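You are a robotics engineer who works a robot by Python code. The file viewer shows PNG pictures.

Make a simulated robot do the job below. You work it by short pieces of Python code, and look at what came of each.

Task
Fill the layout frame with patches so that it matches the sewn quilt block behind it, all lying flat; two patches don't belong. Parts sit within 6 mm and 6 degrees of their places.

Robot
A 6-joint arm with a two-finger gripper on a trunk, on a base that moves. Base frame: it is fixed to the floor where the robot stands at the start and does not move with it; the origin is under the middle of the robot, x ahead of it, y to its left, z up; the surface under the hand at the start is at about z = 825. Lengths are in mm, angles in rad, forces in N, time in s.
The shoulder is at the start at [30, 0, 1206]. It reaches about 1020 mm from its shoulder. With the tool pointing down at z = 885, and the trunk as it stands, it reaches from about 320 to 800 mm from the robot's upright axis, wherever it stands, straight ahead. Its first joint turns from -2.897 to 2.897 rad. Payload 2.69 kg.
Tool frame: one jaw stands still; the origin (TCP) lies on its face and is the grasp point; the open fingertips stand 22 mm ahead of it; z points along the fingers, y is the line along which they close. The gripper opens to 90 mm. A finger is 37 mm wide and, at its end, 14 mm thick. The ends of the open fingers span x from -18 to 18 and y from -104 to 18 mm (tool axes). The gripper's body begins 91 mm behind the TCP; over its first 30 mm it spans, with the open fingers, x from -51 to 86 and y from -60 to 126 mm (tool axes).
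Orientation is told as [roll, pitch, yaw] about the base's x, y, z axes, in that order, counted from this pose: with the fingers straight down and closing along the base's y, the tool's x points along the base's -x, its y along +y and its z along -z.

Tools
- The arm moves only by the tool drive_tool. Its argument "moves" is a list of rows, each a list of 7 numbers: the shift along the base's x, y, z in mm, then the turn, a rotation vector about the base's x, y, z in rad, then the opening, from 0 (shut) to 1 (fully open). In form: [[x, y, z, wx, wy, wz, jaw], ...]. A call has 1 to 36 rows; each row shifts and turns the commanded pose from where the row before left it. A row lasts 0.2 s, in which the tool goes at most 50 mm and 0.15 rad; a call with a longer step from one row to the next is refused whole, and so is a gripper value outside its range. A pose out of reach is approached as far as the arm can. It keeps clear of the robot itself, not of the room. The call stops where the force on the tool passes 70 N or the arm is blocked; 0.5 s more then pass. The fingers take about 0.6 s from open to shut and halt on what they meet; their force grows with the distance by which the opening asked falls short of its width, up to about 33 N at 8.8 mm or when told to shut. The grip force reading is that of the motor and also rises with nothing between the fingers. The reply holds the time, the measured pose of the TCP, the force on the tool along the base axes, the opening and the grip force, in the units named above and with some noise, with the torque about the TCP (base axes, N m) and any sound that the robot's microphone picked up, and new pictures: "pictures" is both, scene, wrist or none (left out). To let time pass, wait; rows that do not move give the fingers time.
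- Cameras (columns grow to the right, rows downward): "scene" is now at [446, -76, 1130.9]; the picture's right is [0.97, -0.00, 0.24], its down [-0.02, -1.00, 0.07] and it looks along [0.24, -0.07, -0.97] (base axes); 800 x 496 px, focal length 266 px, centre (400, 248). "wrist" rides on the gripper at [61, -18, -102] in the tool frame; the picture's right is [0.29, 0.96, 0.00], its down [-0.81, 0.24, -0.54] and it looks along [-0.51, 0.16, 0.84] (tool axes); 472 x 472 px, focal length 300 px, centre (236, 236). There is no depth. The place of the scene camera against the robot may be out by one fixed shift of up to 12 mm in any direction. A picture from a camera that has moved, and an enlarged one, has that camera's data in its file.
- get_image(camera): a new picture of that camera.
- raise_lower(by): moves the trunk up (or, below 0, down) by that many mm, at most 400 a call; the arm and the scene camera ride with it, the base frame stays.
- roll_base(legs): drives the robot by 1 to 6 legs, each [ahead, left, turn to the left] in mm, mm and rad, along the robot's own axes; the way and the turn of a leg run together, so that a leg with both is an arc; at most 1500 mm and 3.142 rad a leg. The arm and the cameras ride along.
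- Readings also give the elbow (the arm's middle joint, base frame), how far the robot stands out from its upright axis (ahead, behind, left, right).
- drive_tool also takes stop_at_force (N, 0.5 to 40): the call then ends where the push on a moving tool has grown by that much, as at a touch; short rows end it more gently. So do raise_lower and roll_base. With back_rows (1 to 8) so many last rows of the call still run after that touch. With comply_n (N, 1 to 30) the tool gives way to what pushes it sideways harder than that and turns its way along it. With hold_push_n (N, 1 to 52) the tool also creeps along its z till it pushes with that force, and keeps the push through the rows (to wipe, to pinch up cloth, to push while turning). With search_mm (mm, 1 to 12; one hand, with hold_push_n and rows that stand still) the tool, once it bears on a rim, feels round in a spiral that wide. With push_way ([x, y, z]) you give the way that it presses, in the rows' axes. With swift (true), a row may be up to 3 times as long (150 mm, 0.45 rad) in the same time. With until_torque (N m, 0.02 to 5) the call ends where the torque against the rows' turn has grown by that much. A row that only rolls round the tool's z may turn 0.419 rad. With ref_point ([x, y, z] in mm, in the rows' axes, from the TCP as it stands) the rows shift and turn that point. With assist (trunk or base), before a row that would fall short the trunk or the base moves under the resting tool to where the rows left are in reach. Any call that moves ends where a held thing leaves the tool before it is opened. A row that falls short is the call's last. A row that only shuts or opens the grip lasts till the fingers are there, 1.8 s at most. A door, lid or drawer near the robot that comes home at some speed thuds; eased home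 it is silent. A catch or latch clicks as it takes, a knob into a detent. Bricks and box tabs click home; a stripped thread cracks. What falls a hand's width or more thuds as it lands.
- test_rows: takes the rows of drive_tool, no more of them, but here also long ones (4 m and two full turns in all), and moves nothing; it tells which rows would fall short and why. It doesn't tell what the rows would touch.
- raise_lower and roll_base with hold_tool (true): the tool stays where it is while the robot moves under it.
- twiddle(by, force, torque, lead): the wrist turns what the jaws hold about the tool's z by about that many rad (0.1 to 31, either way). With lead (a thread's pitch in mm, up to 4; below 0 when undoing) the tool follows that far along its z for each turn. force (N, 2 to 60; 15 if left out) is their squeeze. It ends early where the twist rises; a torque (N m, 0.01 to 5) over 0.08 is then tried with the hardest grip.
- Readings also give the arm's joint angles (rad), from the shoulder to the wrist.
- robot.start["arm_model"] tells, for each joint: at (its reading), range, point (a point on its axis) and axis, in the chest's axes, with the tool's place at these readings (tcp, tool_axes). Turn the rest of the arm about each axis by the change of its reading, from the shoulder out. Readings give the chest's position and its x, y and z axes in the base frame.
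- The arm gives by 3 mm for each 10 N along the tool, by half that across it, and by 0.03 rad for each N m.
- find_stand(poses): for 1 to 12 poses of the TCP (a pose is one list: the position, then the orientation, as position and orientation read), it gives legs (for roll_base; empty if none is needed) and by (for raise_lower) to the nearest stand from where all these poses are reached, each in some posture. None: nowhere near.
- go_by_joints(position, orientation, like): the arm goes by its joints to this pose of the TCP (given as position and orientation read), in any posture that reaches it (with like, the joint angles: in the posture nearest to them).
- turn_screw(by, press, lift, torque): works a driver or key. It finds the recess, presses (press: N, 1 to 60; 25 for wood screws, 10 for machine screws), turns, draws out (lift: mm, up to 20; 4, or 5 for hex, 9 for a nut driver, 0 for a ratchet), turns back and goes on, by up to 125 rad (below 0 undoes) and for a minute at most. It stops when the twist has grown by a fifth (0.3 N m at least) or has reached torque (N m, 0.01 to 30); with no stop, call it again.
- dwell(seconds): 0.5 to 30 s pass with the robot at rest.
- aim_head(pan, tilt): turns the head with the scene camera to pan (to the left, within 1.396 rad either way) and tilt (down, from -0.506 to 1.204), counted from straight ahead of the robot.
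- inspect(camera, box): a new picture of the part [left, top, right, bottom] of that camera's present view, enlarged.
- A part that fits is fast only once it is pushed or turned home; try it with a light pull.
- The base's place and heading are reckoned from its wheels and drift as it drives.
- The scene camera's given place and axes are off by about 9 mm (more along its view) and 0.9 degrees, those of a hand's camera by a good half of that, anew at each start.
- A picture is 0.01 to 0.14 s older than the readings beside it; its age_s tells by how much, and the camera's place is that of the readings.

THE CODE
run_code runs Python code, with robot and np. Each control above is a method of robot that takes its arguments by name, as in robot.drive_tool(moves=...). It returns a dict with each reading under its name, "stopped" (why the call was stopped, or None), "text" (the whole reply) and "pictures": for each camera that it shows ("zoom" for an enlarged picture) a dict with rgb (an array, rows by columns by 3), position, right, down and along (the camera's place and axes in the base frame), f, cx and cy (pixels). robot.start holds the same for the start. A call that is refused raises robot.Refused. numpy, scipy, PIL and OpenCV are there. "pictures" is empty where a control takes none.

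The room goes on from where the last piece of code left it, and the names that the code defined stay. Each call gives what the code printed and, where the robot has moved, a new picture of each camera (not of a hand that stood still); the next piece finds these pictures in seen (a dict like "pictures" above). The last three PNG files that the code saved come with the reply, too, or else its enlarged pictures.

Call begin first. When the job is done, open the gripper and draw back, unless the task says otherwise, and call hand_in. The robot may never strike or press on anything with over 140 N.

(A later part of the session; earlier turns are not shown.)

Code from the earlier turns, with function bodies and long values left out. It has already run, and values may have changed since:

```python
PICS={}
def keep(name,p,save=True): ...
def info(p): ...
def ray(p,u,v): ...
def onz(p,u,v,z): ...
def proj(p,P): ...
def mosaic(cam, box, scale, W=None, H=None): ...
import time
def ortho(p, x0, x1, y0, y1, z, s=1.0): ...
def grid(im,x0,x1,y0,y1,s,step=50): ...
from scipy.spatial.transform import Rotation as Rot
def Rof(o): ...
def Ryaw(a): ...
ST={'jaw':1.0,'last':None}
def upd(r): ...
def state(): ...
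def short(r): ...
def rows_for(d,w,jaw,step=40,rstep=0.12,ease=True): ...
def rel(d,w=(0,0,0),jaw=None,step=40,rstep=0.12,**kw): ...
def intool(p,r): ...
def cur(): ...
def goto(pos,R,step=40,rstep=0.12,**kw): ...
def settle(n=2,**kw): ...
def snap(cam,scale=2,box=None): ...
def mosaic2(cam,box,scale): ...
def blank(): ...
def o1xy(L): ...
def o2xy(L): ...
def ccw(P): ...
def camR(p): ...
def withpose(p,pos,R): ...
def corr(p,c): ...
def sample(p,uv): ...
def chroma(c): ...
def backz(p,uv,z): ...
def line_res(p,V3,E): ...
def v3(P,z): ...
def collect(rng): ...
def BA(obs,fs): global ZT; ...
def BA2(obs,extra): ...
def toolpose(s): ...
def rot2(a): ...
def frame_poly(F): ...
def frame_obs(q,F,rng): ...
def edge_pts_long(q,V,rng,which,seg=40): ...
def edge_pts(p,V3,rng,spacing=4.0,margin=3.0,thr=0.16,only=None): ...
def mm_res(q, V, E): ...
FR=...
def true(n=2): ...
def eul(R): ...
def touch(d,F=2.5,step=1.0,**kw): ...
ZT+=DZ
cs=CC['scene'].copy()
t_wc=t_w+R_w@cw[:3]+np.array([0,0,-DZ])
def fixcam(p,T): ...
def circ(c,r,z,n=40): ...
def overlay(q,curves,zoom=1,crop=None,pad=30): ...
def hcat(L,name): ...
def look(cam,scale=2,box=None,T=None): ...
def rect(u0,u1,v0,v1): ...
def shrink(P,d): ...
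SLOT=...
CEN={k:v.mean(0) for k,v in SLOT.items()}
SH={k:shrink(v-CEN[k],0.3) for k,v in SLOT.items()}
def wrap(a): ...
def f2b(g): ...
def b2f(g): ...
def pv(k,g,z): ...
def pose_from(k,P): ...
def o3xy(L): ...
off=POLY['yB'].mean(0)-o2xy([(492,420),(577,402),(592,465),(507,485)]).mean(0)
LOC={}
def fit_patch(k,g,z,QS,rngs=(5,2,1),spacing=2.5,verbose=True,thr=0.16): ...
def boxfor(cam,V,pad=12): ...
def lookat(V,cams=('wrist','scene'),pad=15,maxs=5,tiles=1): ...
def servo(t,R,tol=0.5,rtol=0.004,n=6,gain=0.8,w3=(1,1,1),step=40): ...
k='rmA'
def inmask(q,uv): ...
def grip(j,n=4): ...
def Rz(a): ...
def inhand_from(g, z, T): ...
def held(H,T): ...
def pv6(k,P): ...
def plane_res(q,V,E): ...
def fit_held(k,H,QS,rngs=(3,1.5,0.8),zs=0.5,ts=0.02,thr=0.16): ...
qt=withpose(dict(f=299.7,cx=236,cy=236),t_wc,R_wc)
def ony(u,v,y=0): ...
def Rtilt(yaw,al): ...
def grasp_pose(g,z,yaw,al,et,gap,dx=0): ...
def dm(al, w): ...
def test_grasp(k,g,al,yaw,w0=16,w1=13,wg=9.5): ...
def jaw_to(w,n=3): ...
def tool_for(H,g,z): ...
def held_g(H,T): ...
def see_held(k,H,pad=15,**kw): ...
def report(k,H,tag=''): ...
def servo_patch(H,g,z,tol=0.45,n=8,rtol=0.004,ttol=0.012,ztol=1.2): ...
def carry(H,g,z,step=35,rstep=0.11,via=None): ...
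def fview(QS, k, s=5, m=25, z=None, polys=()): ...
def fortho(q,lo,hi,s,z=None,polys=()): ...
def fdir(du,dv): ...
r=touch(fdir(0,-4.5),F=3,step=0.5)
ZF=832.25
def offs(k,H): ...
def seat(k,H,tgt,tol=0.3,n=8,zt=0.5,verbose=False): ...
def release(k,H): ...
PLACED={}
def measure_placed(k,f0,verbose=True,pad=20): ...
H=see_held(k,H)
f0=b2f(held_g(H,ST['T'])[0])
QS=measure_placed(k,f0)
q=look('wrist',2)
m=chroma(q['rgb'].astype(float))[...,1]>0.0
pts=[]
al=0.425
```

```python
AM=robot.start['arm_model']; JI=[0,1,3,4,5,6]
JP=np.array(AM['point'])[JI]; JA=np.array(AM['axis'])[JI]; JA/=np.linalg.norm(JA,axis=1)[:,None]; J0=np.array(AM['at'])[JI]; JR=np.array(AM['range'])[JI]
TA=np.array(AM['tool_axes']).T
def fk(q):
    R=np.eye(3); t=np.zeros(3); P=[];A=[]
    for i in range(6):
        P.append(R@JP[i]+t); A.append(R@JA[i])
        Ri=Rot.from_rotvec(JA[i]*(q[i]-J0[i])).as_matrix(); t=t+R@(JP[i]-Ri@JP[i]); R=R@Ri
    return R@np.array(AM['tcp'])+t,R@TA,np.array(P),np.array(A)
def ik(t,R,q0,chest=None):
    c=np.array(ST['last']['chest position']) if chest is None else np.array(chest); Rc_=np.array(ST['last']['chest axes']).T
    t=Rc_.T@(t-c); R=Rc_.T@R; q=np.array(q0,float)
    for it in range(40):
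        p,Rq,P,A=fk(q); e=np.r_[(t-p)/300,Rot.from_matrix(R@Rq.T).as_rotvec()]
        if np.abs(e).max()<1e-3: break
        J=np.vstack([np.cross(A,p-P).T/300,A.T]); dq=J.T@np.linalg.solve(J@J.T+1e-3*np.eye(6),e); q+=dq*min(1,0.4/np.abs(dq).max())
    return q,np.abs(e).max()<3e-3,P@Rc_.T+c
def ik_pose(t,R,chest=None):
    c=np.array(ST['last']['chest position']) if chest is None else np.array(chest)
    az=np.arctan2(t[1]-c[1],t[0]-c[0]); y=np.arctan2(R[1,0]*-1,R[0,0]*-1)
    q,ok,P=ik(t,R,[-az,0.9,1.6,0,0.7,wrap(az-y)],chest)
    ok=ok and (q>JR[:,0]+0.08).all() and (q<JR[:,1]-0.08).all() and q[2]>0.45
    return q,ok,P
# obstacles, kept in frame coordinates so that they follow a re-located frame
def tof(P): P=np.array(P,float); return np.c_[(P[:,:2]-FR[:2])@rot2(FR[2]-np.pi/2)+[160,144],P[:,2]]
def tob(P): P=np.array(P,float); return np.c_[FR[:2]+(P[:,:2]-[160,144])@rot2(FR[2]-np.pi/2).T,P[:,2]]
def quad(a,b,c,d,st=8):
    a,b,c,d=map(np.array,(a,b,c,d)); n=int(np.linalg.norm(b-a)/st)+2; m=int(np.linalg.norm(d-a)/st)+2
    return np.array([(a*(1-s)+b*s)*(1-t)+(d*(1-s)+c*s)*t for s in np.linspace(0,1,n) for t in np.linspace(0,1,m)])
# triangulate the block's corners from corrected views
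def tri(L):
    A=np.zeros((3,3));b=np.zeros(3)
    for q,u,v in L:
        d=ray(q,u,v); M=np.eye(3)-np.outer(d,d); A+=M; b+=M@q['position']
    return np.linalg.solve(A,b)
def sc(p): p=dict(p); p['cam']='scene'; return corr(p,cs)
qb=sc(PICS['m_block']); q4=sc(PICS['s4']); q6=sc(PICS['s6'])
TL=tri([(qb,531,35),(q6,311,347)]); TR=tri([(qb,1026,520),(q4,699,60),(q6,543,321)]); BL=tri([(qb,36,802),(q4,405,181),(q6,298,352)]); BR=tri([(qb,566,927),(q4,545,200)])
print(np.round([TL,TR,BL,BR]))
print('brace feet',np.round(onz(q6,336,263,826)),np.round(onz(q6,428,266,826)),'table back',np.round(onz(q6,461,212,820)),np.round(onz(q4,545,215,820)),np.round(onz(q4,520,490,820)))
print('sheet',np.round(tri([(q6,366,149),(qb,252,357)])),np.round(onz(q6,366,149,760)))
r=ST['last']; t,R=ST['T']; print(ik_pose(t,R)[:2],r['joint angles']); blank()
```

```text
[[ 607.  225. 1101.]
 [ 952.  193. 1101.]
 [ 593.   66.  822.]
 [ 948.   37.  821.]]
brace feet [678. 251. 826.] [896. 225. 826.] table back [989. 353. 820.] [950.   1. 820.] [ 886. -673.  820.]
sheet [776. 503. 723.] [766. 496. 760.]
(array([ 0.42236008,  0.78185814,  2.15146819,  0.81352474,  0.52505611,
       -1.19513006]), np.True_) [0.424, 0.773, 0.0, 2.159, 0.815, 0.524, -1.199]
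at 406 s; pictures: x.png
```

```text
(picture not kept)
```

```python
nb=np.cross(BR-BL,TL-BL); nb/=np.linalg.norm(nb); nb*=np.sign(nb[1])
OB=[quad(BL,BR,TR,TL),quad(BL,BR,TR,TL)+nb*10]
for ft in (np.array([678.,251,826]),np.array([896.,228,826])):
    s=(ft[0]-612)/355; b0=BL+(BR-BL)*s; tp=b0+(TL-BL)*0.9; OB.append(quad(b0,ft,tp,tp))
OB.append(quad([600,75,832],[950,42,832],[965,240,832],[612,272,832]))
OB.append(quad([1000,450,820],[868,-860,820],[868,-860,1400],[1000,450,1400],20))
OB.append(quad([800,-540,866],[860,-525,866],[880,-605,866],[825,-625,866]))
OB.append(quad([770,495,720],[1000,470,720],[1000,470,1000],[900,485,1000],15))
OBS=tof(np.vstack(OB))
def boxd(P,lo,hi): return np.linalg.norm(np.maximum(0,np.maximum(np.array(lo)-P,P-np.array(hi))),axis=1).min()
def segd(P,a,b):
    s=np.clip((P-a)@(b-a)/((b-a)@(b-a)),0,1); return np.linalg.norm(P-a-s[:,None]*(b-a),axis=1).min()
def body_clear(t,R,Pj=None):
    O=tob(OBS); P=(O-t)@R
    d=min(boxd(P,[-51,-60,-121],[86,126,-91]),boxd(P,[-60,-70,-200],[95,126,-121]),boxd(P,[-26,-62,-91],[26,32,-10]),boxd(P,[-20,-36,-10],[20,18,12]),boxd(P,[45,-45,-125],[85,5,-80]))
    d=min(d,segd(O,t-R[:,2]*170,t-R[:,2]*240)-60)
    if Pj is not None: d=min(d,segd(O,Pj[2],Pj[4])-70)
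    return d
LOC['purple']=b2f([*(o2xy([(655,415),(797,400),(804,464),(661,480)]).mean(0)+off),0]); LOC['gs']=b2f([*(o2xy([(520,582),(586,583),(580,670),(515,668)]).mean(0)+off),0])
LOC['rlA'],LOC['rlB']=LOC['rlB'],LOC['rlA']   # bottom slot takes the strip from the left side
LOC['rsB'],LOC['rsC']=LOC['rsC'],LOC['rsB']
LOC.pop('rmA',None)
def knob_clear(xy,yaw,skip):
    K=np.array([f2b(f)[:2] for D in (LOC,PLACED) for n,f in D.items() if n!=skip])
    P=(K-xy)@rot2(yaw)   # lateral, toward fixed side
    return np.linalg.norm(np.maximum(0,np.maximum(np.array([-21,-46])-P,P-np.array([21,25]))),axis=1).min()-6
AL=0.43
def azim(xy): c=ST['last']['chest position']; return np.arctan2(xy[1]-c[1],xy[0]-c[0])
def eval_pose(xy,z,yaw,skip):
    t,R=grasp_pose(xy,z,yaw,AL,1.5,0); q,ok,P=ik_pose(t,R); q2,ok2,_=ik_pose(t+[0,0,60],R)
    ok=ok and ok2
    return ok,knob_clear(np.array(xy[:2]),yaw,skip),body_clear(t,R,P) if ok else -1,min(abs(q[4]),abs(q2[4])),q
SYM=lambda k: len(SH[k])==4
def plan(k,show=4):
    g=f2b(LOC[k]); c=f2b([*CEN[k],0]); out=[]
    for yp in np.arange(-np.pi,np.pi,np.pi/18):
        yp=azim(g)+yp; a=eval_pose(g,ZT,yp,k)
        if not a[0] or a[1]<4 or a[2]<10: continue
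        for s in ((0,np.pi) if SYM(k) else (0,)):
            yq=azim(c)+wrap(yp+c[2]+s-g[2]-azim(c)); b=eval_pose(c,ZF,yq,k)
            if not b[0] or b[1]<2 or b[2]<10: continue
            sc_=min(a[1],12)+1.5*min(b[1],12)+0.3*min(a[2],b[2],50)+25*min(a[3],b[3],0.6)-1.5*abs(yq-yp)-2*max(0,abs(a[4][5])-2)-2*max(0,abs(b[4][5])-2)-10*max(0,0.8-min(a[4][2],b[4][2]))-20*max(0,max(a[4][2],b[4][2])-2.3)
            out.append((sc_,yp,yq,s,a,b))
    out.sort(key=lambda o:-o[0])
    for o in out[:show]: print(' plan',k,'score %.1f pick yaw %.2f place yaw %.2f flip %d knobs %.0f %.0f body %.0f %.0f q5 %.2f %.2f elbow %.2f %.2f'%(o[0],o[1],o[2],o[3]>0,o[4][1],o[5][1],o[4][2],o[5][2],o[4][3],o[5][3],o[4][4][2],o[5][4][2]))
    if not out: print(' plan',k,'none'); return None
    return out[0][1:4]
def yaw_of(R): return np.arctan2(-R[1,0],-R[0,0])
def travel(t1,R1,yaw1,via=(),step=35,rstep=0.13,minc=8):
    """go to t1,R1, turning about z the way that keeps the last joint in range"""
    t0,Rs=true(); y0=azim(t0)+wrap(yaw_of(Rs)-azim(t0)); y1=azim(t1)+wrap(yaw1-azim(t1))
    Rn=Rz(y1-y0).T@R1; wt=Rot.from_matrix(Rn@Rs.T).as_rotvec()
    W=[t0]+[np.array(v,float) for v in via]+[np.array(t1,float)]; L=np.r_[0,np.cumsum([np.linalg.norm(W[i+1]-W[i]) for i in range(len(W)-1)])]+1e-9*np.arange(len(W))
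    n=max(2,int(np.ceil(max(L[-1]/step,np.hypot(abs(y1-y0),np.linalg.norm(wt))/rstep))))
    w=np.array([0.3,0.65]+[1]*(n-1)+[0.65,0.3]); S=np.r_[0,np.cumsum(w)/w.sum()]
    Ps=[np.array([np.interp(s*L[-1],L,[x[i] for x in W]) for i in range(3)]) for s in S]
    Rr=[Rz(s*(y1-y0))@Rot.from_rotvec(wt*s).as_matrix()@Rs for s in S]
    q=np.array(ST['last']['joint angles'])[JI]; mc=1e9; m5=9
    for p,R in zip(Ps,Rr):
        q,ok,P=ik(p,R,q); mc=min(mc,body_clear(p,R,P)); m5=min(m5,abs(q[4]))
        if not ok or (q<JR[:,0]+0.02).any() or (q>JR[:,1]-0.02).any(): raise RuntimeError('path out of reach %s %s'%(p,q))
    if mc<minc: raise RuntimeError('path too close %.0f'%mc)
    if m5<0.15: raise RuntimeError('path near wrist lock %.2f'%m5)
    rows=[list(map(float,np.r_[Ps[i+1]-Ps[i],Rot.from_matrix(Rr[i+1]@Rr[i].T).as_rotvec(),ST['jaw']])) for i in range(len(S)-1)]
    for i in range(0,len(rows),36):
        r=upd(robot.drive_tool(moves=rows[i:i+36]))
        if r['stopped']: raise RuntimeError(r['stopped'])
    return true()
def up_to(z,step=15):
    t,R=true(1)
    if t[2]<z-2:
        r=rel([0,0,z-t[2]],step=step)
        if r['stopped']: raise RuntimeError(r['stopped'])
def hover(k,yaw,via=(),z0=None):
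    z0=ZT if z0 is None else z0
    g=f2b(LOC[k]); up_to(900); ST['jaw']=16.5/90
    tg,R=grasp_pose(g,z0,yaw,AL,1.5,1.2)
    travel(tg+[0,0,52],R,yaw,via=via)
    r=rel([0,0,-20]); true()
    QS=lookat(pv(k,g,z0),pad=30); g2,n,med=fit_patch(k,g,z0,QS,rngs=(9,5,2,1)); ST['QS']=QS
    if n<40 or med>0.25: raise RuntimeError('patch not found where expected')
    LOC[k]=b2f(g2); return g2
def pick(k,yaw,z0=None,wg=6.5):
    z0=ZT if z0 is None else z0
    g=f2b(LOC[k]); tg,R=grasp_pose(g,z0,yaw,AL,1.5,1.5)
    o=servo(tg+[0,0,16],R,n=6,tol=0.6,rtol=0.008,w3=(1,1,0.4))
    if np.abs(o[2][:2]).max()>1.2: raise RuntimeError('not lined up')
    d=tg+[0,0,3.0]-o[0]; r=touch(d,F=3.5,step=1.5); t,Rt=true()
    if t[2]-tg[2]>6: raise RuntimeError('stopped high '+short(r))
    jaw_to(13.2,3)
    for i in range(5):
        t,Rt=true(); e=tg-t
        if abs(e[2])<0.55 and np.abs(e[:2]).max()<1.2: break
        r=touch(e*[0.6,0.6,0.9],F=3.5,step=0.8)
        if r['stopped']: t,Rt=true(); break
    print(' at grasp',np.round(t-tg,2),ST['last']['ft_force'])
    jaw_to(9.6,4); jaw_to(wg,4); true(); r=ST['last']
    if r['grasp_force']<6 or r['grip_width']<9: raise RuntimeError('no grip '+short(r))
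    gg=g.copy(); gg[:2]+=Ryaw(yaw)[:2,1]*1.5; H=inhand_from(gg,z0,ST['T'])
    r=rel([0,0,4],step=2); true()
    H=see_held(k,H,pad=20,rngs=(4,2,1.2,0.8),zs=1.0,ts=0.05); dep=-(H[0]@H[1][:,2])
    print(' lifted',short(ST['last']),'depth %.2f'%dep)
    if ST['last']['grasp_force']<6: raise RuntimeError('lost')
    ST['H']=H; ST['held']=k; LOC.pop(k,None); return H
WALL=0.55
def fpoly(k,f): return np.array(f[:2])+SH[k]@rot2(f[2]).T
def normals(P):
    t=np.roll(P,-1,0)-P; t/=np.linalg.norm(t,axis=1)[:,None]; return np.c_[t[:,1],-t[:,0]]
def clearance(k,D,ang=0):
    P=fpoly(k,[*CEN[k],ang]); c=np.minimum.reduce([P[:,0].min()+D[:,0]+WALL,320+WALL-P[:,0].max()-D[:,0],P[:,1].min()+D[:,1]+WALL,288+WALL-P[:,1].max()-D[:,1]])
    for n,f in PLACED.items():
        if n==k: continue
        Q=fpoly(n,f); N=np.vstack([normals(Q),-normals(P)])
        sep=((P@N.T).min(0)-(Q@N.T).max(0))+D@N.T; c=np.minimum(c,sep.max(1))
    return c
GD=np.stack(np.meshgrid(np.arange(-5,5.01,0.05),np.arange(-5,5.01,0.05)),-1).reshape(-1,2)
def targets(k,pack,gap=0.2):
    c=clearance(k,GD); pack=np.array(pack,float); cm=c.max()
    ok=c>=min(gap,cm-0.02)
    cost=-GD@pack+0.3*((GD**2)*(pack==0)).sum(1)-3*np.minimum(c,0.9)*(not pack.any()); s=GD[ok][np.argmin(cost[ok])]
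    ok=c>=min(1.8,cm-0.03); h=GD[ok][np.argmin(((GD[ok]-s)**2).sum(1)-(0 if cm<1.8 else 0))]
    print(' targets',k,'hover',np.round(h,2),'clear %.2f'%clearance(k,h[None])[0],'seat',np.round(s,2)); return h,s
def seat(k,H,tgt,tol=0.35,n=6,zt=0.7,verbose=False):
    for i in range(n+1):
        true(3); o,dz=offs(k,H); e=np.array(tgt)-o[:2]; F=np.array(ST['last']['ft_force']); fl=np.linalg.norm(F[:2])
        if verbose: print('   seat',np.round(o,3),round(dz,2),F)
        if (np.abs(e).max()<tol and dz<1.5 and fl<3.5) or (fl>1.8 and np.abs(e).max()<0.6 and dz<1.5) or i==n: break
        d=fdir(*e)*(0.8 if np.abs(e).max()<1 else 0.92); d[2]=0.7*(zt-dz)+0.15*max(0,F[2]-1)
        if fl>2.5:
            u=F[:2]/fl; d[:2]-=u*min(0,d[:2]@u); d[:2]+=u*0.1*(fl-1.5)
        m=max(1,int(np.ceil(np.linalg.norm(d)/0.7)))
        r=upd(robot.drive_tool(moves=[list(map(float,np.r_[d/m,0,0,0,ST['jaw']]))]*m,stop_at_force=5))
        if r['stopped']: print('   seat stop',r['ft_force'])
    return o,dz,i
def bring(k,flip,h,via=()):
    H=ST['H']; up_to(902,step=12)
    gt=f2b([*(CEN[k]+h),flip]); t,R=tool_for(H,gt,ZF+48)
    travel(t,R,yaw_of(R),via=via,step=30,rstep=0.11)
    if ST['last']['grasp_force']<6: raise RuntimeError('lost on the way')
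    rel([0,0,-25],step=15); true(); H=see_held(k,H); ST['H']=H
    o=servo_patch(H,gt,ZF+11.5,tol=0.4,rtol=min(0.008,0.25/np.abs(SH[k]).max()),ttol=min(0.015,0.8/np.abs(SH[k]).max())); report(k,H,' hover(%d)'%o[0])
def lower(k,h):
    H=ST['H']; o,dz=offs(k,H)
    r=touch([0,0,8.6-dz],F=3.5,step=1.0); true(); o,dz=offs(k,H)
    for i in range(6):
        if clearance(k,o[None,:2],o[2])[0]>min(0.9,clearance(k,h[None])[0]-0.45): break
        rel(fdir(*(h-o[:2]))*0.75+[0,0,0.5*(8.6-dz)]); true(); o,dz=offs(k,H)
    print(' before entry',np.round(o,3),'dz %.2f clear %.2f'%(dz,clearance(k,o[None,:2],o[2])[0]))
    r=touch([0,0,1.0-dz],F=3,step=0.8); true(); o,dz=offs(k,H); report(k,H,' down')
    if dz>3.5: raise RuntimeError('did not go in: '+short(r))
def put(k,s):
    H=ST['H']; seat(k,H,s); H=see_held(k,H); report(k,H,' seated'); ST['H']=H
    g,z,nrm=held_g(H,ST['T'])
    if z-ZF>2.2: raise RuntimeError('not down')
    release(k,H); ST['held']=None; QS=measure_placed(k,b2f(g)); return QS
def do(k,pack,pl=None,via1=(),via2=()):
    pl=pl or plan(k,1); yp,yq,flip=pl; ST['pl']=pl
    hover(k,yp,via1); pick(k,yp); h,s=targets(k,pack); ST['hs']=(h,s)
    bring(k,flip,h,via2); lower(k,h); QS=put(k,s); hcat(fview(QS,k,s=min(4,700/np.ptp(SLOT[k],axis=0).max()/1.4)),'a.png')
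for k in LOC:
    if k in SH: plan(k,1)
blank()
```

```text
plan bA score 59.7 pick yaw 2.11 place yaw 1.92 flip 0 knobs 111 93 body 51 136 q5 0.85 1.21 elbow 1.71 1.06
 plan brA score 55.5 pick yaw -1.55 place yaw 1.47 flip 0 knobs 47 105 body 139 141 q5 0.65 1.33 elbow 0.93 0.92
 plan bB score 43.3 pick yaw -1.67 place yaw 1.20 flip 0 knobs 101 83 body 18 145 q5 0.50 1.42 elbow 0.86 0.76
 plan brB none
 plan btA none
 plan tt score 59.9 pick yaw 1.12 place yaw 1.05 flip 0 knobs 61 101 body 67 190 q5 0.62 1.03 elbow 2.00 1.43
 plan green score 56.1 pick yaw -0.73 place yaw -0.88 flip 0 knobs 141 194 body 88 277 q5 1.01 0.52 elbow 0.64 1.72
 plan btB none
 plan ts score 57.5 pick yaw -1.68 place yaw -0.02 flip 1 knobs 40 48 body 292 198 q5 0.76 0.64 elbow 0.86 1.85
 plan rlA none
 plan teal score 55.3 pick yaw -1.62 place yaw 1.55 flip 0 knobs 40 18 body 286 186 q5 0.62 0.73 elbow 1.18 1.89
 plan rmB none
 plan rsC score 54.8 pick yaw 0.00 place yaw 1.49 flip 0 knobs 67 98 body 40 256 q5 0.93 0.82 elbow 1.10 1.75
 plan yB none
 plan rsB none
 plan yA score 58.6 pick yaw 1.03 place yaw 0.11 flip 1 knobs 40 213 body 51 334 q5 1.15 0.87 elbow 1.18 1.61
 plan rsA score 59.8 pick yaw 0.43 place yaw 0.29 flip 0 knobs 68 178 body 74 314 q5 0.66 0.99 elbow 1.84 1.46
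 plan rlB score 57.2 pick yaw 3.00 place yaw 1.30 flip 1 knobs 125 180 body 56 355 q5 1.13 0.79 elbow 1.12 1.79
at 406 s; pictures: x.png
```

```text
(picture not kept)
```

```python
t0=time.time(); do('teal',(-1,-1)); print(time.time()-t0)
```

```text
plan teal score 55.3 pick yaw -1.62 place yaw 1.55 flip 0 knobs 40 18 body 286 186 q5 0.62 0.73 elbow 1.18 1.89
 fit teal [ 457.498 -596.979    1.446] inl 111 / 111 med 0.08 [('w', [(0, 6, 0.02), (1, 40, -0.03), (2, 17, -0.15), (3, 7, -0.03)]), ('s', [(0, 18, -0.19), (1, 13, 0.01), (3, 10, -0.19)])]
 at grasp [-0.96  0.25  2.43] [1.2, -0.5, 0.3]
 held teal d [0.1  0.04 0.23] [ 0.0259  0.1097 -0.0294] intool [  0.12 -10.85  21.25] normal [-0.0231  0.5073] inl 127 / 127 [('w', [(0, 9, 0.11), (1, 50, 0.0), (2, 12, -0.05), (3, 5, 0.02)]), ('s', [(0, 22, -0.07), (1, 16, -0.03), (3, 13, -0.06)])]
 lifted t=427.1 pos=[460.2, -597.0, 856.7] ori=[0.42, -0.001, -1.618] F=[-0.2, 0.0, 1.2] grip=9.0/14.1N stopped=None depth 23.81
 targets teal hover [0.4 1. ] clear 1.85 seat [-1.2 -0.6]
STOPPED stopped in row 5: the held thing left the tool; the commanded pose is now the measured one
Traceback (most recent call last):
  File "code44", line 2, in <module>
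    t0=time.time(); do('teal',(-1,-1)); print(time.time()-t0)
                    ~~^^^^^^^^^^^^^^^^
  File "code43", line 160, in do
    bring(k,flip,h,via2); lower(k,h); QS=put(k,s); hcat(fview(QS,k,s=min(4,700/np.ptp(SLOT[k],axis=0).max()/1.4)),'a.png')
    ~~~~~^^^^^^^^^^^^^^^
  File "code43", line 137, in bring
    H=ST['H']; up_to(902,step=12)
               ~~~~~^^^^^^^^^^^^^
  File "code43", line 74, in up_to
    if r['stopped']: raise RuntimeError(r['stopped'])
                     ^^^^^^^^^^^^^^^^^^^^^^^^^^^^^^^^
RuntimeError: stopped in row 5: the held thing left the tool; the commanded pose is now the measured one
at 429 s; pictures: scene, wrist, 784_zoom.png, 804_zoom.png, 806_zoom.png
```

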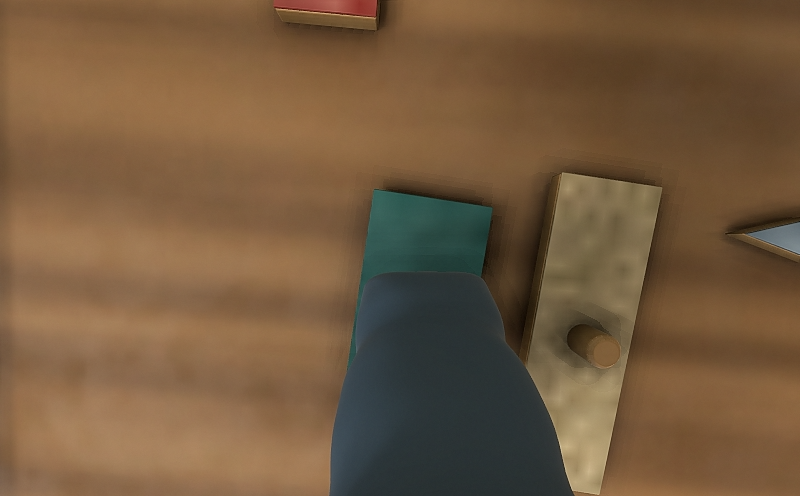

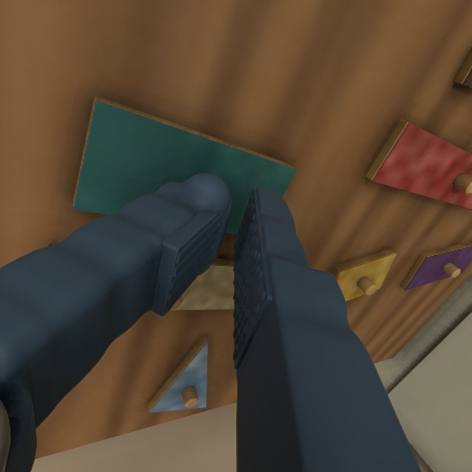

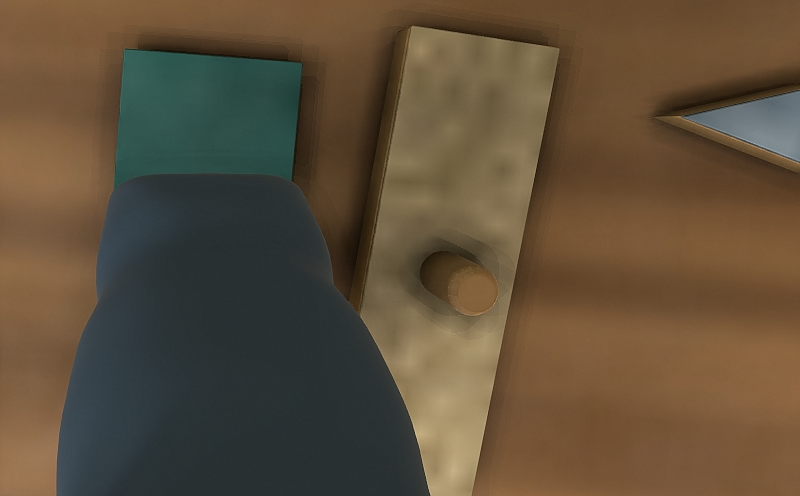

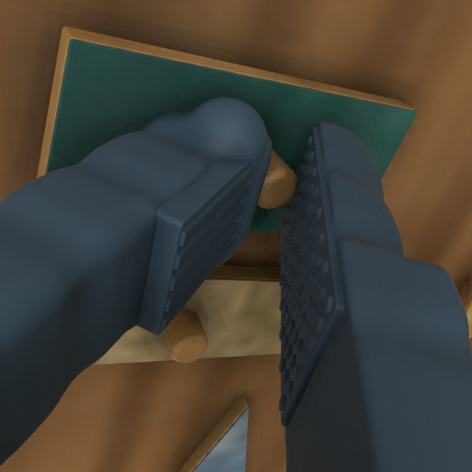

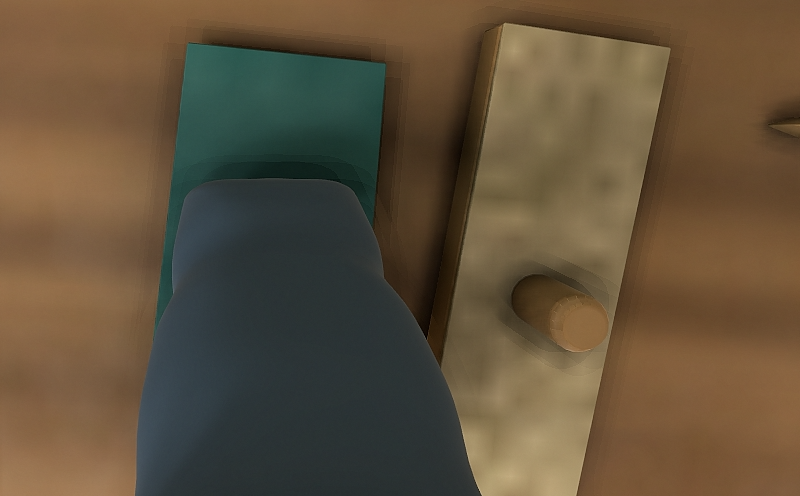

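```python
def nudge(d,F=6,step=0.8):
    d=np.array(d,float); m=max(1,int(np.ceil(np.linalg.norm(d)/step)))
    return upd(robot.drive_tool(moves=[list(map(float,np.r_[d/m,0,0,0,ST['jaw']]))]*m,stop_at_force=F))
def pick(k,yaw,z0=None,wg=6.5,tries=3):
    z0=ZT if z0 is None else z0; hd=Ryaw(yaw)[:,1]; xd=Ryaw(yaw)[:,0]
    for attempt in range(tries):
        g=f2b(LOC[k]); tg,R=grasp_pose(g,z0,yaw,AL,1.5,0.3)
        o=servo(tg+[0,0,16]-hd*0.6,R,n=6,tol=0.6,rtol=0.008,w3=(1,1,0.4))
        if np.abs(o[2][:2]).max()>1.2: raise RuntimeError('not lined up')
        r=nudge(tg+[0,0,3.6]-hd*0.4-o[0],F=5,step=1.5); t,Rt=true(); print('  low',np.round([(t-tg)@xd,(t-tg)@hd,(t-tg)[2]],2),ST['last']['ft_force'],r['stopped'] is not None)
        if t[2]-tg[2]>7: raise RuntimeError('stopped high '+short(r))
        jaw_to(13.0,3)
        for i in range(6):
            t,Rt=true(3); e=tg-t; Fz=ST['last']['ft_force'][2]
            if e[2]>-0.6 or (Fz>1.5 and e[2]>-1.3): break
            r=nudge(e*[0.5,0.5,0.9],F=6,step=0.6); 
            if r['stopped']: print('  stop',r['ft_force'])
        print('  at grasp',np.round([(t-tg)@xd,(t-tg)@hd,(t-tg)[2]],2),ST['last']['ft_force'],ST['last']['grip_width'])
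        good=t[2]-tg[2]<1.3
        if good:
            jaw_to(9.6,4); jaw_to(wg,4); t,Rt=true(); r=ST['last']; print('  shut',np.round([(t-tg)@xd,(t-tg)@hd,(t-tg)[2]],2),r['ft_force'],r['grip_width'],r['grasp_force'])
            gg=g.copy(); gg[:2]+=hd[:2]*((t-tg)@hd+0.9); H=inhand_from(gg,z0,ST['T']); n0=H[1][1,2]
            good=r['grasp_force']>6 and r['grip_width']>9.5
        if good:
            r=rel([0,0,3.5],step=2); true(4)
            good=ST['last']['grasp_force']>6
        if good:
            H=see_held(k,H,pad=20,rngs=(4,2,1.2,0.8),zs=1.0,ts=0.05); dep=-(H[0]@H[1][:,2])
            print('  lifted',ST['last']['grip_width'],ST['last']['grasp_force'],'depth %.2f dtilt %.3f'%(dep,H[1][1,2]-n0))
            good=dep<22.6 and H[1][1,2]-n0<0.03 and abs(H[1][0,2])<0.04
            if good: ST['H']=H; ST['held']=k; LOC.pop(k,None); return H
            nudge([0,0,-2.5],F=4)
        print('  retry'); release(k,None); hover(k,yaw,z0=z0)
    raise RuntimeError('no good grip')
def run(f,*a,**kw):
    blank()
    try: return f(*a,**kw)
    except (RuntimeError,robot.Refused) as ex: print('FAILED:',ex)
k='teal'; LOC[k]=b2f([457.5,-597,1.446]); jaw_to(16.5); ST['held']=None
run(do,'teal',(-1,-1),ST['pl'])
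```

```text
fit teal [ 455.982 -595.179    1.37 ] inl 114 / 114 med 0.08 [('w', [(0, 6, 0.02), (1, 40, -0.02), (2, 18, -0.11), (3, 11, -0.09)]), ('s', [(0, 18, -0.15), (1, 12, -0.01), (3, 9, -0.13)])]
  low [1.11 0.01 4.37] [0.8, 0.4, 0.8] False
  at grasp [-0.23 -0.29  1.35] [-2.4, 0.6, 15.1] 12.5
  retry
 opened t=452.2 pos=[458.0, -596.4, 850.1] ori=[0.424, -0.003, -1.615] F=[-2.6, 0.2, 15.4] grip=12.9/0.1N stopped=None
 fit teal [ 453.727 -594.298    1.364] inl 112 / 112 med 0.09 [('w', [(0, 5, 0.03), (1, 40, -0.06), (2, 18, -0.09), (3, 9, 0.01)]), ('s', [(0, 18, -0.19), (1, 13, 0.08), (3, 9, -0.2)])]
  low [0.31 0.14 3.61] [-0.1, -0.9, 2.4] False
  at grasp [0.14 0.28 1.25] [0.5, 1.3, 4.9] 12.6
  shut [-0.11 -0.35  0.56] [-1.0, 0.7, 3.8] 10.2 15.3
 held teal d [ 0.53 -0.05  0.26] [ 0.01   0.004 -0.005] intool [  0.03 -10.02  19.38] normal [-0.0074  0.4235] inl 133 / 133 [('w', [(0, 10, 0.06), (1, 50, 0.01), (2, 15, -0.05), (3, 7, -0.01)]), ('s', [(0, 22, -0.06), (1, 16, -0.05), (3, 13, -0.04)])]
  lifted 10.2 14.7 depth 21.80 dtilt 0.004
 targets teal hover [0.4 1. ] clear 1.85 seat [-1.2 -0.6]
 held teal d [-0.01 -0.07 -0.06] [-0.0022 -0.0003 -0.0004] intool [  0.1  -10.04  19.44] normal [-0.0096  0.4235] inl 135 / 135 [('w', [(0, 10, 0.09), (1, 50, 0.0), (2, 15, -0.04), (3, 7, -0.01)]), ('s', [(0, 22, -0.08), (1, 16, -0.08), (3, 15, -0.04)])]
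 hover(3) off nominal u,v: 0.39 0.69 ang 0.0028 dz 11.86 tilt [ 0.0004 -0.0016] F [0.6, 0.3, -0.7] grip 10.2 15.0
 before entry [0.537 0.199 0.003] dz 8.46 clear 0.98
 down off nominal u,v: 0.03 -0.53 ang 0.0026 dz 1.47 tilt [ 0.0001 -0.0015] F [-0.4, -0.7, -0.3] grip 10.2 14.9
 held teal d [ 0.11 -0.11 -0.07] [-0.0031 -0.0208 -0.005 ] intool [  0.22 -10.16  19.46] normal [-0.0142  0.442 ] inl 133 / 133 [('w', [(0, 9, -0.0), (1, 50, 0.0), (2, 15, -0.0), (3, 6, 0.05)]), ('s', [(0, 22, 0.01), (1, 16, -0.01), (3, 15, -0.16)])]
 seated off nominal u,v: -0.85 -0.67 ang -0.0021 dz 1.21 tilt [-0.0211  0.0018] F [1.0, 0.1, 0.2] grip 10.2 14.6
 opened t=502.1 pos=[416.1, -126.6, 855.9] ori=[0.437, -0.009, 1.637] F=[0.0, -0.5, 0.7] grip=12.4/0.1N stopped=None
 fit teal [ 418.591 -127.408   -1.674] inl 117 / 118 med 0.06 [('w', [(0, 6, 0.14), (1, 40, -0.01), (2, 18, -0.02), (3, 12, 0.13)]), ('s', [(0, 18, -0.09), (1, 14, 0.19), (3, 10, -0.03)])]
 PLACED teal off -1.13 -0.74 ang -0.0012 117 0.06
at 505 s; pictures: scene, wrist, x.png, a.png
```

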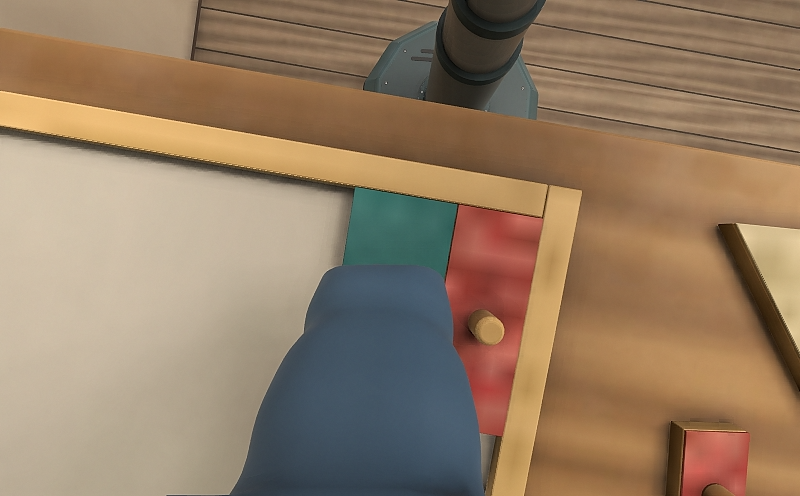

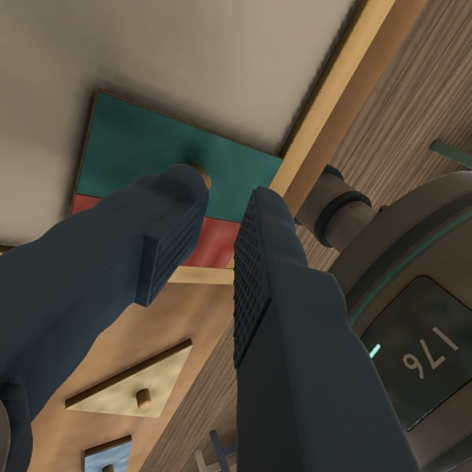

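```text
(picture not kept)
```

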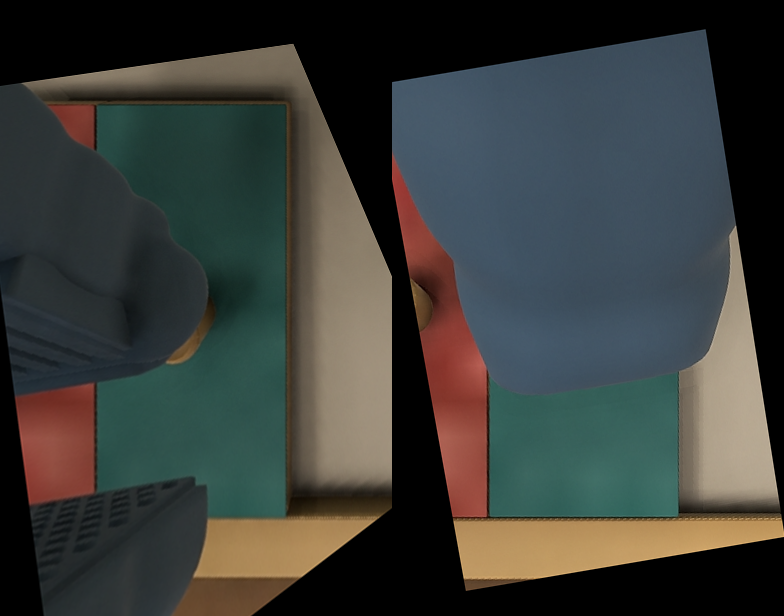

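```python
_body_clear=body_clear
def body_clear(t,R,Pj=None):
    d=_body_clear(t,R,Pj); k=ST.get('held')
    if k:
        P=held(ST['H'],(t,R)); O=(tob(OBS)-P[0])@P[1]; S=SH[k]
        d=min(d,boxd(O,[*S.min(0),-8],[*S.max(0),0]))
    return d
def pick(k,yaw,z0=None,wg=6.5,tries=3):
    z0=ZT if z0 is None else z0; hd=Ryaw(yaw)[:,1]; xd=Ryaw(yaw)[:,0]
    for attempt in range(tries):
        g=f2b(LOC[k]); tg,R=grasp_pose(g,z0,yaw,AL,1.5,0.3); D=lambda t:np.round([(t-tg)@xd,(t-tg)@hd,(t-tg)[2]],2)
        o=servo(tg+[0,0,16]-hd*0.6,R,n=6,tol=0.6,rtol=0.008,w3=(1,1,0.4))
        if np.abs(o[2][:2]).max()>1.3: raise RuntimeError('not lined up')
        r=nudge(tg+[0,0,4.0]-hd*0.4-o[0],F=5,step=1.5); t,Rt=true(); log='  low %s'%D(t)
        if t[2]-tg[2]>7: raise RuntimeError('stopped high '+short(r))
        jaw_to(12.8,3)
        for i in range(6):
            t,Rt=true(3); e=tg+[0,0,0.7]-t; Fz=ST['last']['ft_force'][2]
            if e[2]>-0.45 or (Fz>1.5 and e[2]>-1.1) or Fz>5: break
            r=nudge(e*[0.5,0.5,0.9],F=6,step=0.6)
        log+=' grasp %s Fz %.1f'%(D(t),ST['last']['ft_force'][2])
        good=t[2]-tg[2]<1.9
        if good:
            jaw_to(9.6,4); jaw_to(wg,4); t,Rt=true(); r=ST['last']; log+=' shut %s %s %s'%(D(t),r['grip_width'],r['grasp_force'])
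            gg=g.copy(); gg[:2]+=hd[:2]*((t-tg)@hd+1.2); H=inhand_from(gg,z0,ST['T']); n0=H[1][1,2]
            good=r['grasp_force']>6 and r['grip_width']>9.5
        print(log)
        if good:
            r=rel([0,0,3.5],step=2); true(4)
            good=ST['last']['grasp_force']>6
        if good:
            H=see_held(k,H,pad=20,rngs=(4,2,1.2,0.8),zs=1.0,ts=0.05); dep=-(H[0]@H[1][:,2])
            print('  lifted',ST['last']['grip_width'],ST['last']['grasp_force'],'depth %.2f dtilt %.3f'%(dep,H[1][1,2]-n0))
            good=dep<22.7 and H[1][1,2]-n0<0.03 and abs(H[1][0,2])<0.04
            if good: ST['H']=H; ST['held']=k; LOC.pop(k,None); return H
            nudge([0,0,-2.5],F=4)
        print('  retry'); release(k,None); hover(k,yaw,z0=z0)
    raise RuntimeError('no good grip')
def seat_(k,H,tgt,**kw): return _seat(k,H,tgt,zt=1.0,**kw)
_seat=seat; seat=seat_
def run(f,*a,**kw):
    try: return f(*a,**kw)
    except (RuntimeError,robot.Refused) as ex: print('FAILED:',ex); blank()
run(do,'rlB',(1,-1),via1=[(440,200,930)],via2=[(460,250,905)])
```

```text
plan rlB score 57.2 pick yaw 3.00 place yaw 1.30 flip 1 knobs 125 137 body 56 355 q5 1.12 0.79 elbow 1.12 1.79
FAILED: path too close 6
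at 506 s; pictures: scene, wrist, x.png
```

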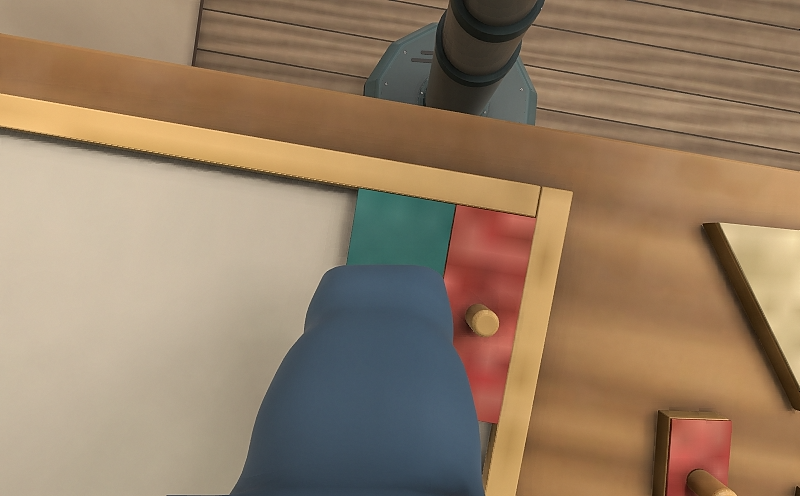

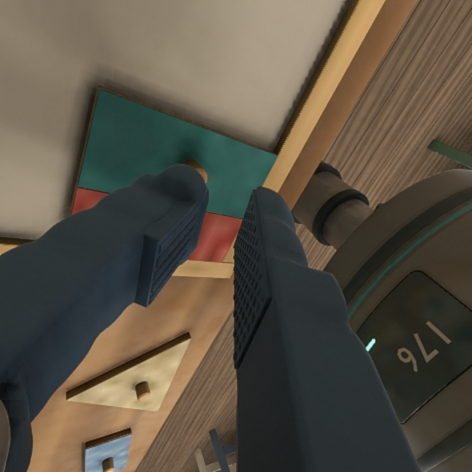

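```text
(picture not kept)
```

```python
def make_path(t0,Rs,t1,R1,y0,y1,via,win,step,rstep):
    Rn=Rz(y1-y0).T@R1; wt=Rot.from_matrix(Rn@Rs.T).as_rotvec()
    W=[t0]+[np.array(v,float) for v in via]+[np.array(t1,float)]; L=np.r_[0,np.cumsum([np.linalg.norm(W[i+1]-W[i]) for i in range(len(W)-1)])]+1e-9*np.arange(len(W))
    s=np.linspace(0,1,201); a=np.clip((s-win[0])/(win[1]-win[0]),0,1); ang=np.hypot(abs(y1-y0),np.linalg.norm(wt))
    c=np.r_[0,np.cumsum(np.maximum(np.diff(s)*L[-1]/step,np.diff(a)*ang/rstep))]
    n=max(2,int(np.ceil(c[-1]))); w=np.array([0.3,0.65]+[1]*(n-1)+[0.65,0.3]); S=np.interp(np.r_[0,np.cumsum(w)/w.sum()]*c[-1],c,s); A=np.interp(S,s,a)
    Ps=[np.array([np.interp(u*L[-1],L,[x[i] for x in W]) for i in range(3)]) for u in S]
    Rr=[Rz(u*(y1-y0))@Rot.from_rotvec(wt*u).as_matrix()@Rs for u in A]
    q=np.array(ST['last']['joint angles'])[JI]; mc=1e9; m5=9; ends=[]
    for p,R in zip(Ps,Rr):
        q,ok,P=ik(p,R,q); cl=body_clear(p,R,P); ends.append(cl); mc=min(mc,cl); m5=min(m5,abs(q[4]))
        if not ok or (q<JR[:,0]+0.03).any() or (q>JR[:,1]-0.03).any(): return None
    return dict(Ps=Ps,Rr=Rr,mc=mc,m5=m5,n=len(Ps),need=min(35,ends[0]-3,ends[-1]-3),via=via,win=win)
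def travel(t1,R1,yaw1,via=(),step=35,rstep=0.13,minc=8):
    t0,Rs=true(); y0=azim(t0)+wrap(yaw_of(Rs)-azim(t0)); y1=azim(t1)+wrap(yaw1-azim(t1)); t1=np.array(t1,float); z=max(t0[2],t1[2])
    mid=(t0+t1)/2; rad=np.r_[np.cos(azim(mid)),np.sin(azim(mid)),0]
    vias=[list(via)] if len(via) else [[],[mid+rad*80],[mid-rad*80],[mid+rad*160],[mid-rad*160]]
    if not len(via):
        vias+=[[t0+[-100,0,0]],[t1+[-100,0,0]],[t0+[0,-100,0]],[t1+[0,-100,0]],[t0+[-150,0,0]],[t1+[-150,0,0]]]
    best=None
    for v in vias:
        for win in ((0,1),(0,0.5),(0.5,1),(0.3,0.7),(0,0.2),(0.8,1)):
            P=make_path(t0,Rs,t1,R1,y0,y1,v,win,step,rstep)
            if P is None: continue
            P['sc']=min(P['mc']-P['need'],0)+150*min(P['m5']-0.3,0)
            if best is None or P['sc']>best['sc']: best=P
            if best['sc']>=0: break
        if best and best['sc']>=0: break
    if best is None: raise RuntimeError('no path in reach')
    if best['mc']<minc or best['m5']<0.17 or best['sc']<-20: raise RuntimeError('no clear path %.0f %.2f'%(best['mc'],best['m5']))
    print('  path clear %.0f q5 %.2f'%(best['mc'],best['m5']),np.round(best['via']).tolist(),best['win'])
    Ps,Rr=best['Ps'],best['Rr']
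    rows=[list(map(float,np.r_[Ps[i+1]-Ps[i],Rot.from_matrix(Rr[i+1]@Rr[i].T).as_rotvec(),ST['jaw']])) for i in range(len(Ps)-1)]
    ch=int(np.ceil(len(rows)/np.ceil(len(rows)/36)))
    for i in range(0,len(rows),ch):
        r=upd(robot.drive_tool(moves=rows[i:i+ch]))
        if r['stopped']: raise RuntimeError(r['stopped'])
    return true()
run(do,'rlB',(1,-1))
```

```text
plan rlB score 57.2 pick yaw 3.00 place yaw 1.30 flip 1 knobs 125 137 body 56 355 q5 1.12 0.79 elbow 1.12 1.79
  path clear 35 q5 0.53 [[450.0, 334.0, 901.0]] (0, 0.2)
 fit rlB [550.773 336.253  -3.126] inl 194 / 207 med 0.08 [('w', [(0, 26, -0.17), (1, 15, 0.14), (2, 68, -0.03)]), ('s', [(0, 22, -0.01), (1, 15, -0.04), (2, 46, -0.07), (3, 15, 0.08)])]
  low [ 1.04 -0.12  2.98] grasp [0.74 0.17 1.16] Fz 2.3 shut [ 0.68 -0.6   0.93] 10.2 15.0
 held rlB d [-0.05 -0.46  0.04] [0.002  0.0009 0.0013] intool [ -0.55 -10.08  20.01] normal [-0.0037  0.4219] inl 246 / 248 [('w', [(0, 45, -0.08), (1, 18, 0.09), (2, 33, 0.01)]), ('s', [(0, 48, -0.02), (1, 18, -0.06), (2, 68, -0.14), (3, 18, -0.01)])]
  lifted 10.2 15.0 depth 22.39 dtilt 0.002
 targets rlB hover [-0.95  1.  ] clear 1.80 seat [ 0.65 -0.6 ]
  path clear 34 q5 0.59 [[451.0, 333.0, 903.0]] (0.5, 1)
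 held rlB d [ 0.17  0.24 -0.09] [-0.0034 -0.0017 -0.0015] intool [ -0.82 -10.21  20.04] normal [-0.0066  0.4242] inl 226 / 235 [('w', [(0, 45, 0.14), (1, 5, 0.17), (2, 32, -0.21)]), ('s', [(0, 47, 0.0), (1, 18, 0.01), (2, 70, 0.04), (3, 18, 0.04)])]
 hover(8) off nominal u,v: -1.36 1.09 ang -0.0038 dz 11.00 tilt [0.001  0.0017] F [0.1, 0.3, -0.8] grip 10.2 14.7
 before entry [-0.472  1.189 -0.004] dz 9.61 clear 1.25
 down off nominal u,v: -0.33 1.80 ang -0.0038 dz 0.20 tilt [0.001  0.0016] F [0.3, 0.5, 0.1] grip 10.2 14.8
 held rlB d [ 0.16 -0.07 -0.03] [-0.0008 -0.0183  0.0026] intool [ -0.8  -10.38  19.99] normal [-0.0025  0.4404] inl 233 / 248 [('w', [(0, 46, -0.25), (1, 18, 0.1), (2, 33, 0.03)]), ('s', [(0, 47, -0.01), (1, 18, -0.13), (2, 68, -0.11), (3, 18, -0.05)])]
 seated off nominal u,v: 0.61 -0.66 ang -0.0010 dz 0.97 tilt [-0.0172  0.0016] F [0.9, 1.1, -1.4] grip 10.0 14.7
 opened t=561.1 pos=[370.1, -285.8, 854.8] ori=[0.441, -0.003, 1.307] F=[0.6, 0.3, -0.5] grip=13.1/0.1N stopped=None
 fit rlB [ 370.854 -285.169    1.465] inl 141 / 204 med 0.09 [('w', [(0, 26, -0.07), (1, 13, 0.03), (2, 58, 0.71)]), ('s', [(0, 20, 0.01), (1, 15, 0.01), (2, 57, -0.03), (3, 15, 0.07)])]
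 PLACED rlB off 0.67 -0.16 ang -0.0042 141 0.09
at 564 s; pictures: scene, wrist, a.png
```

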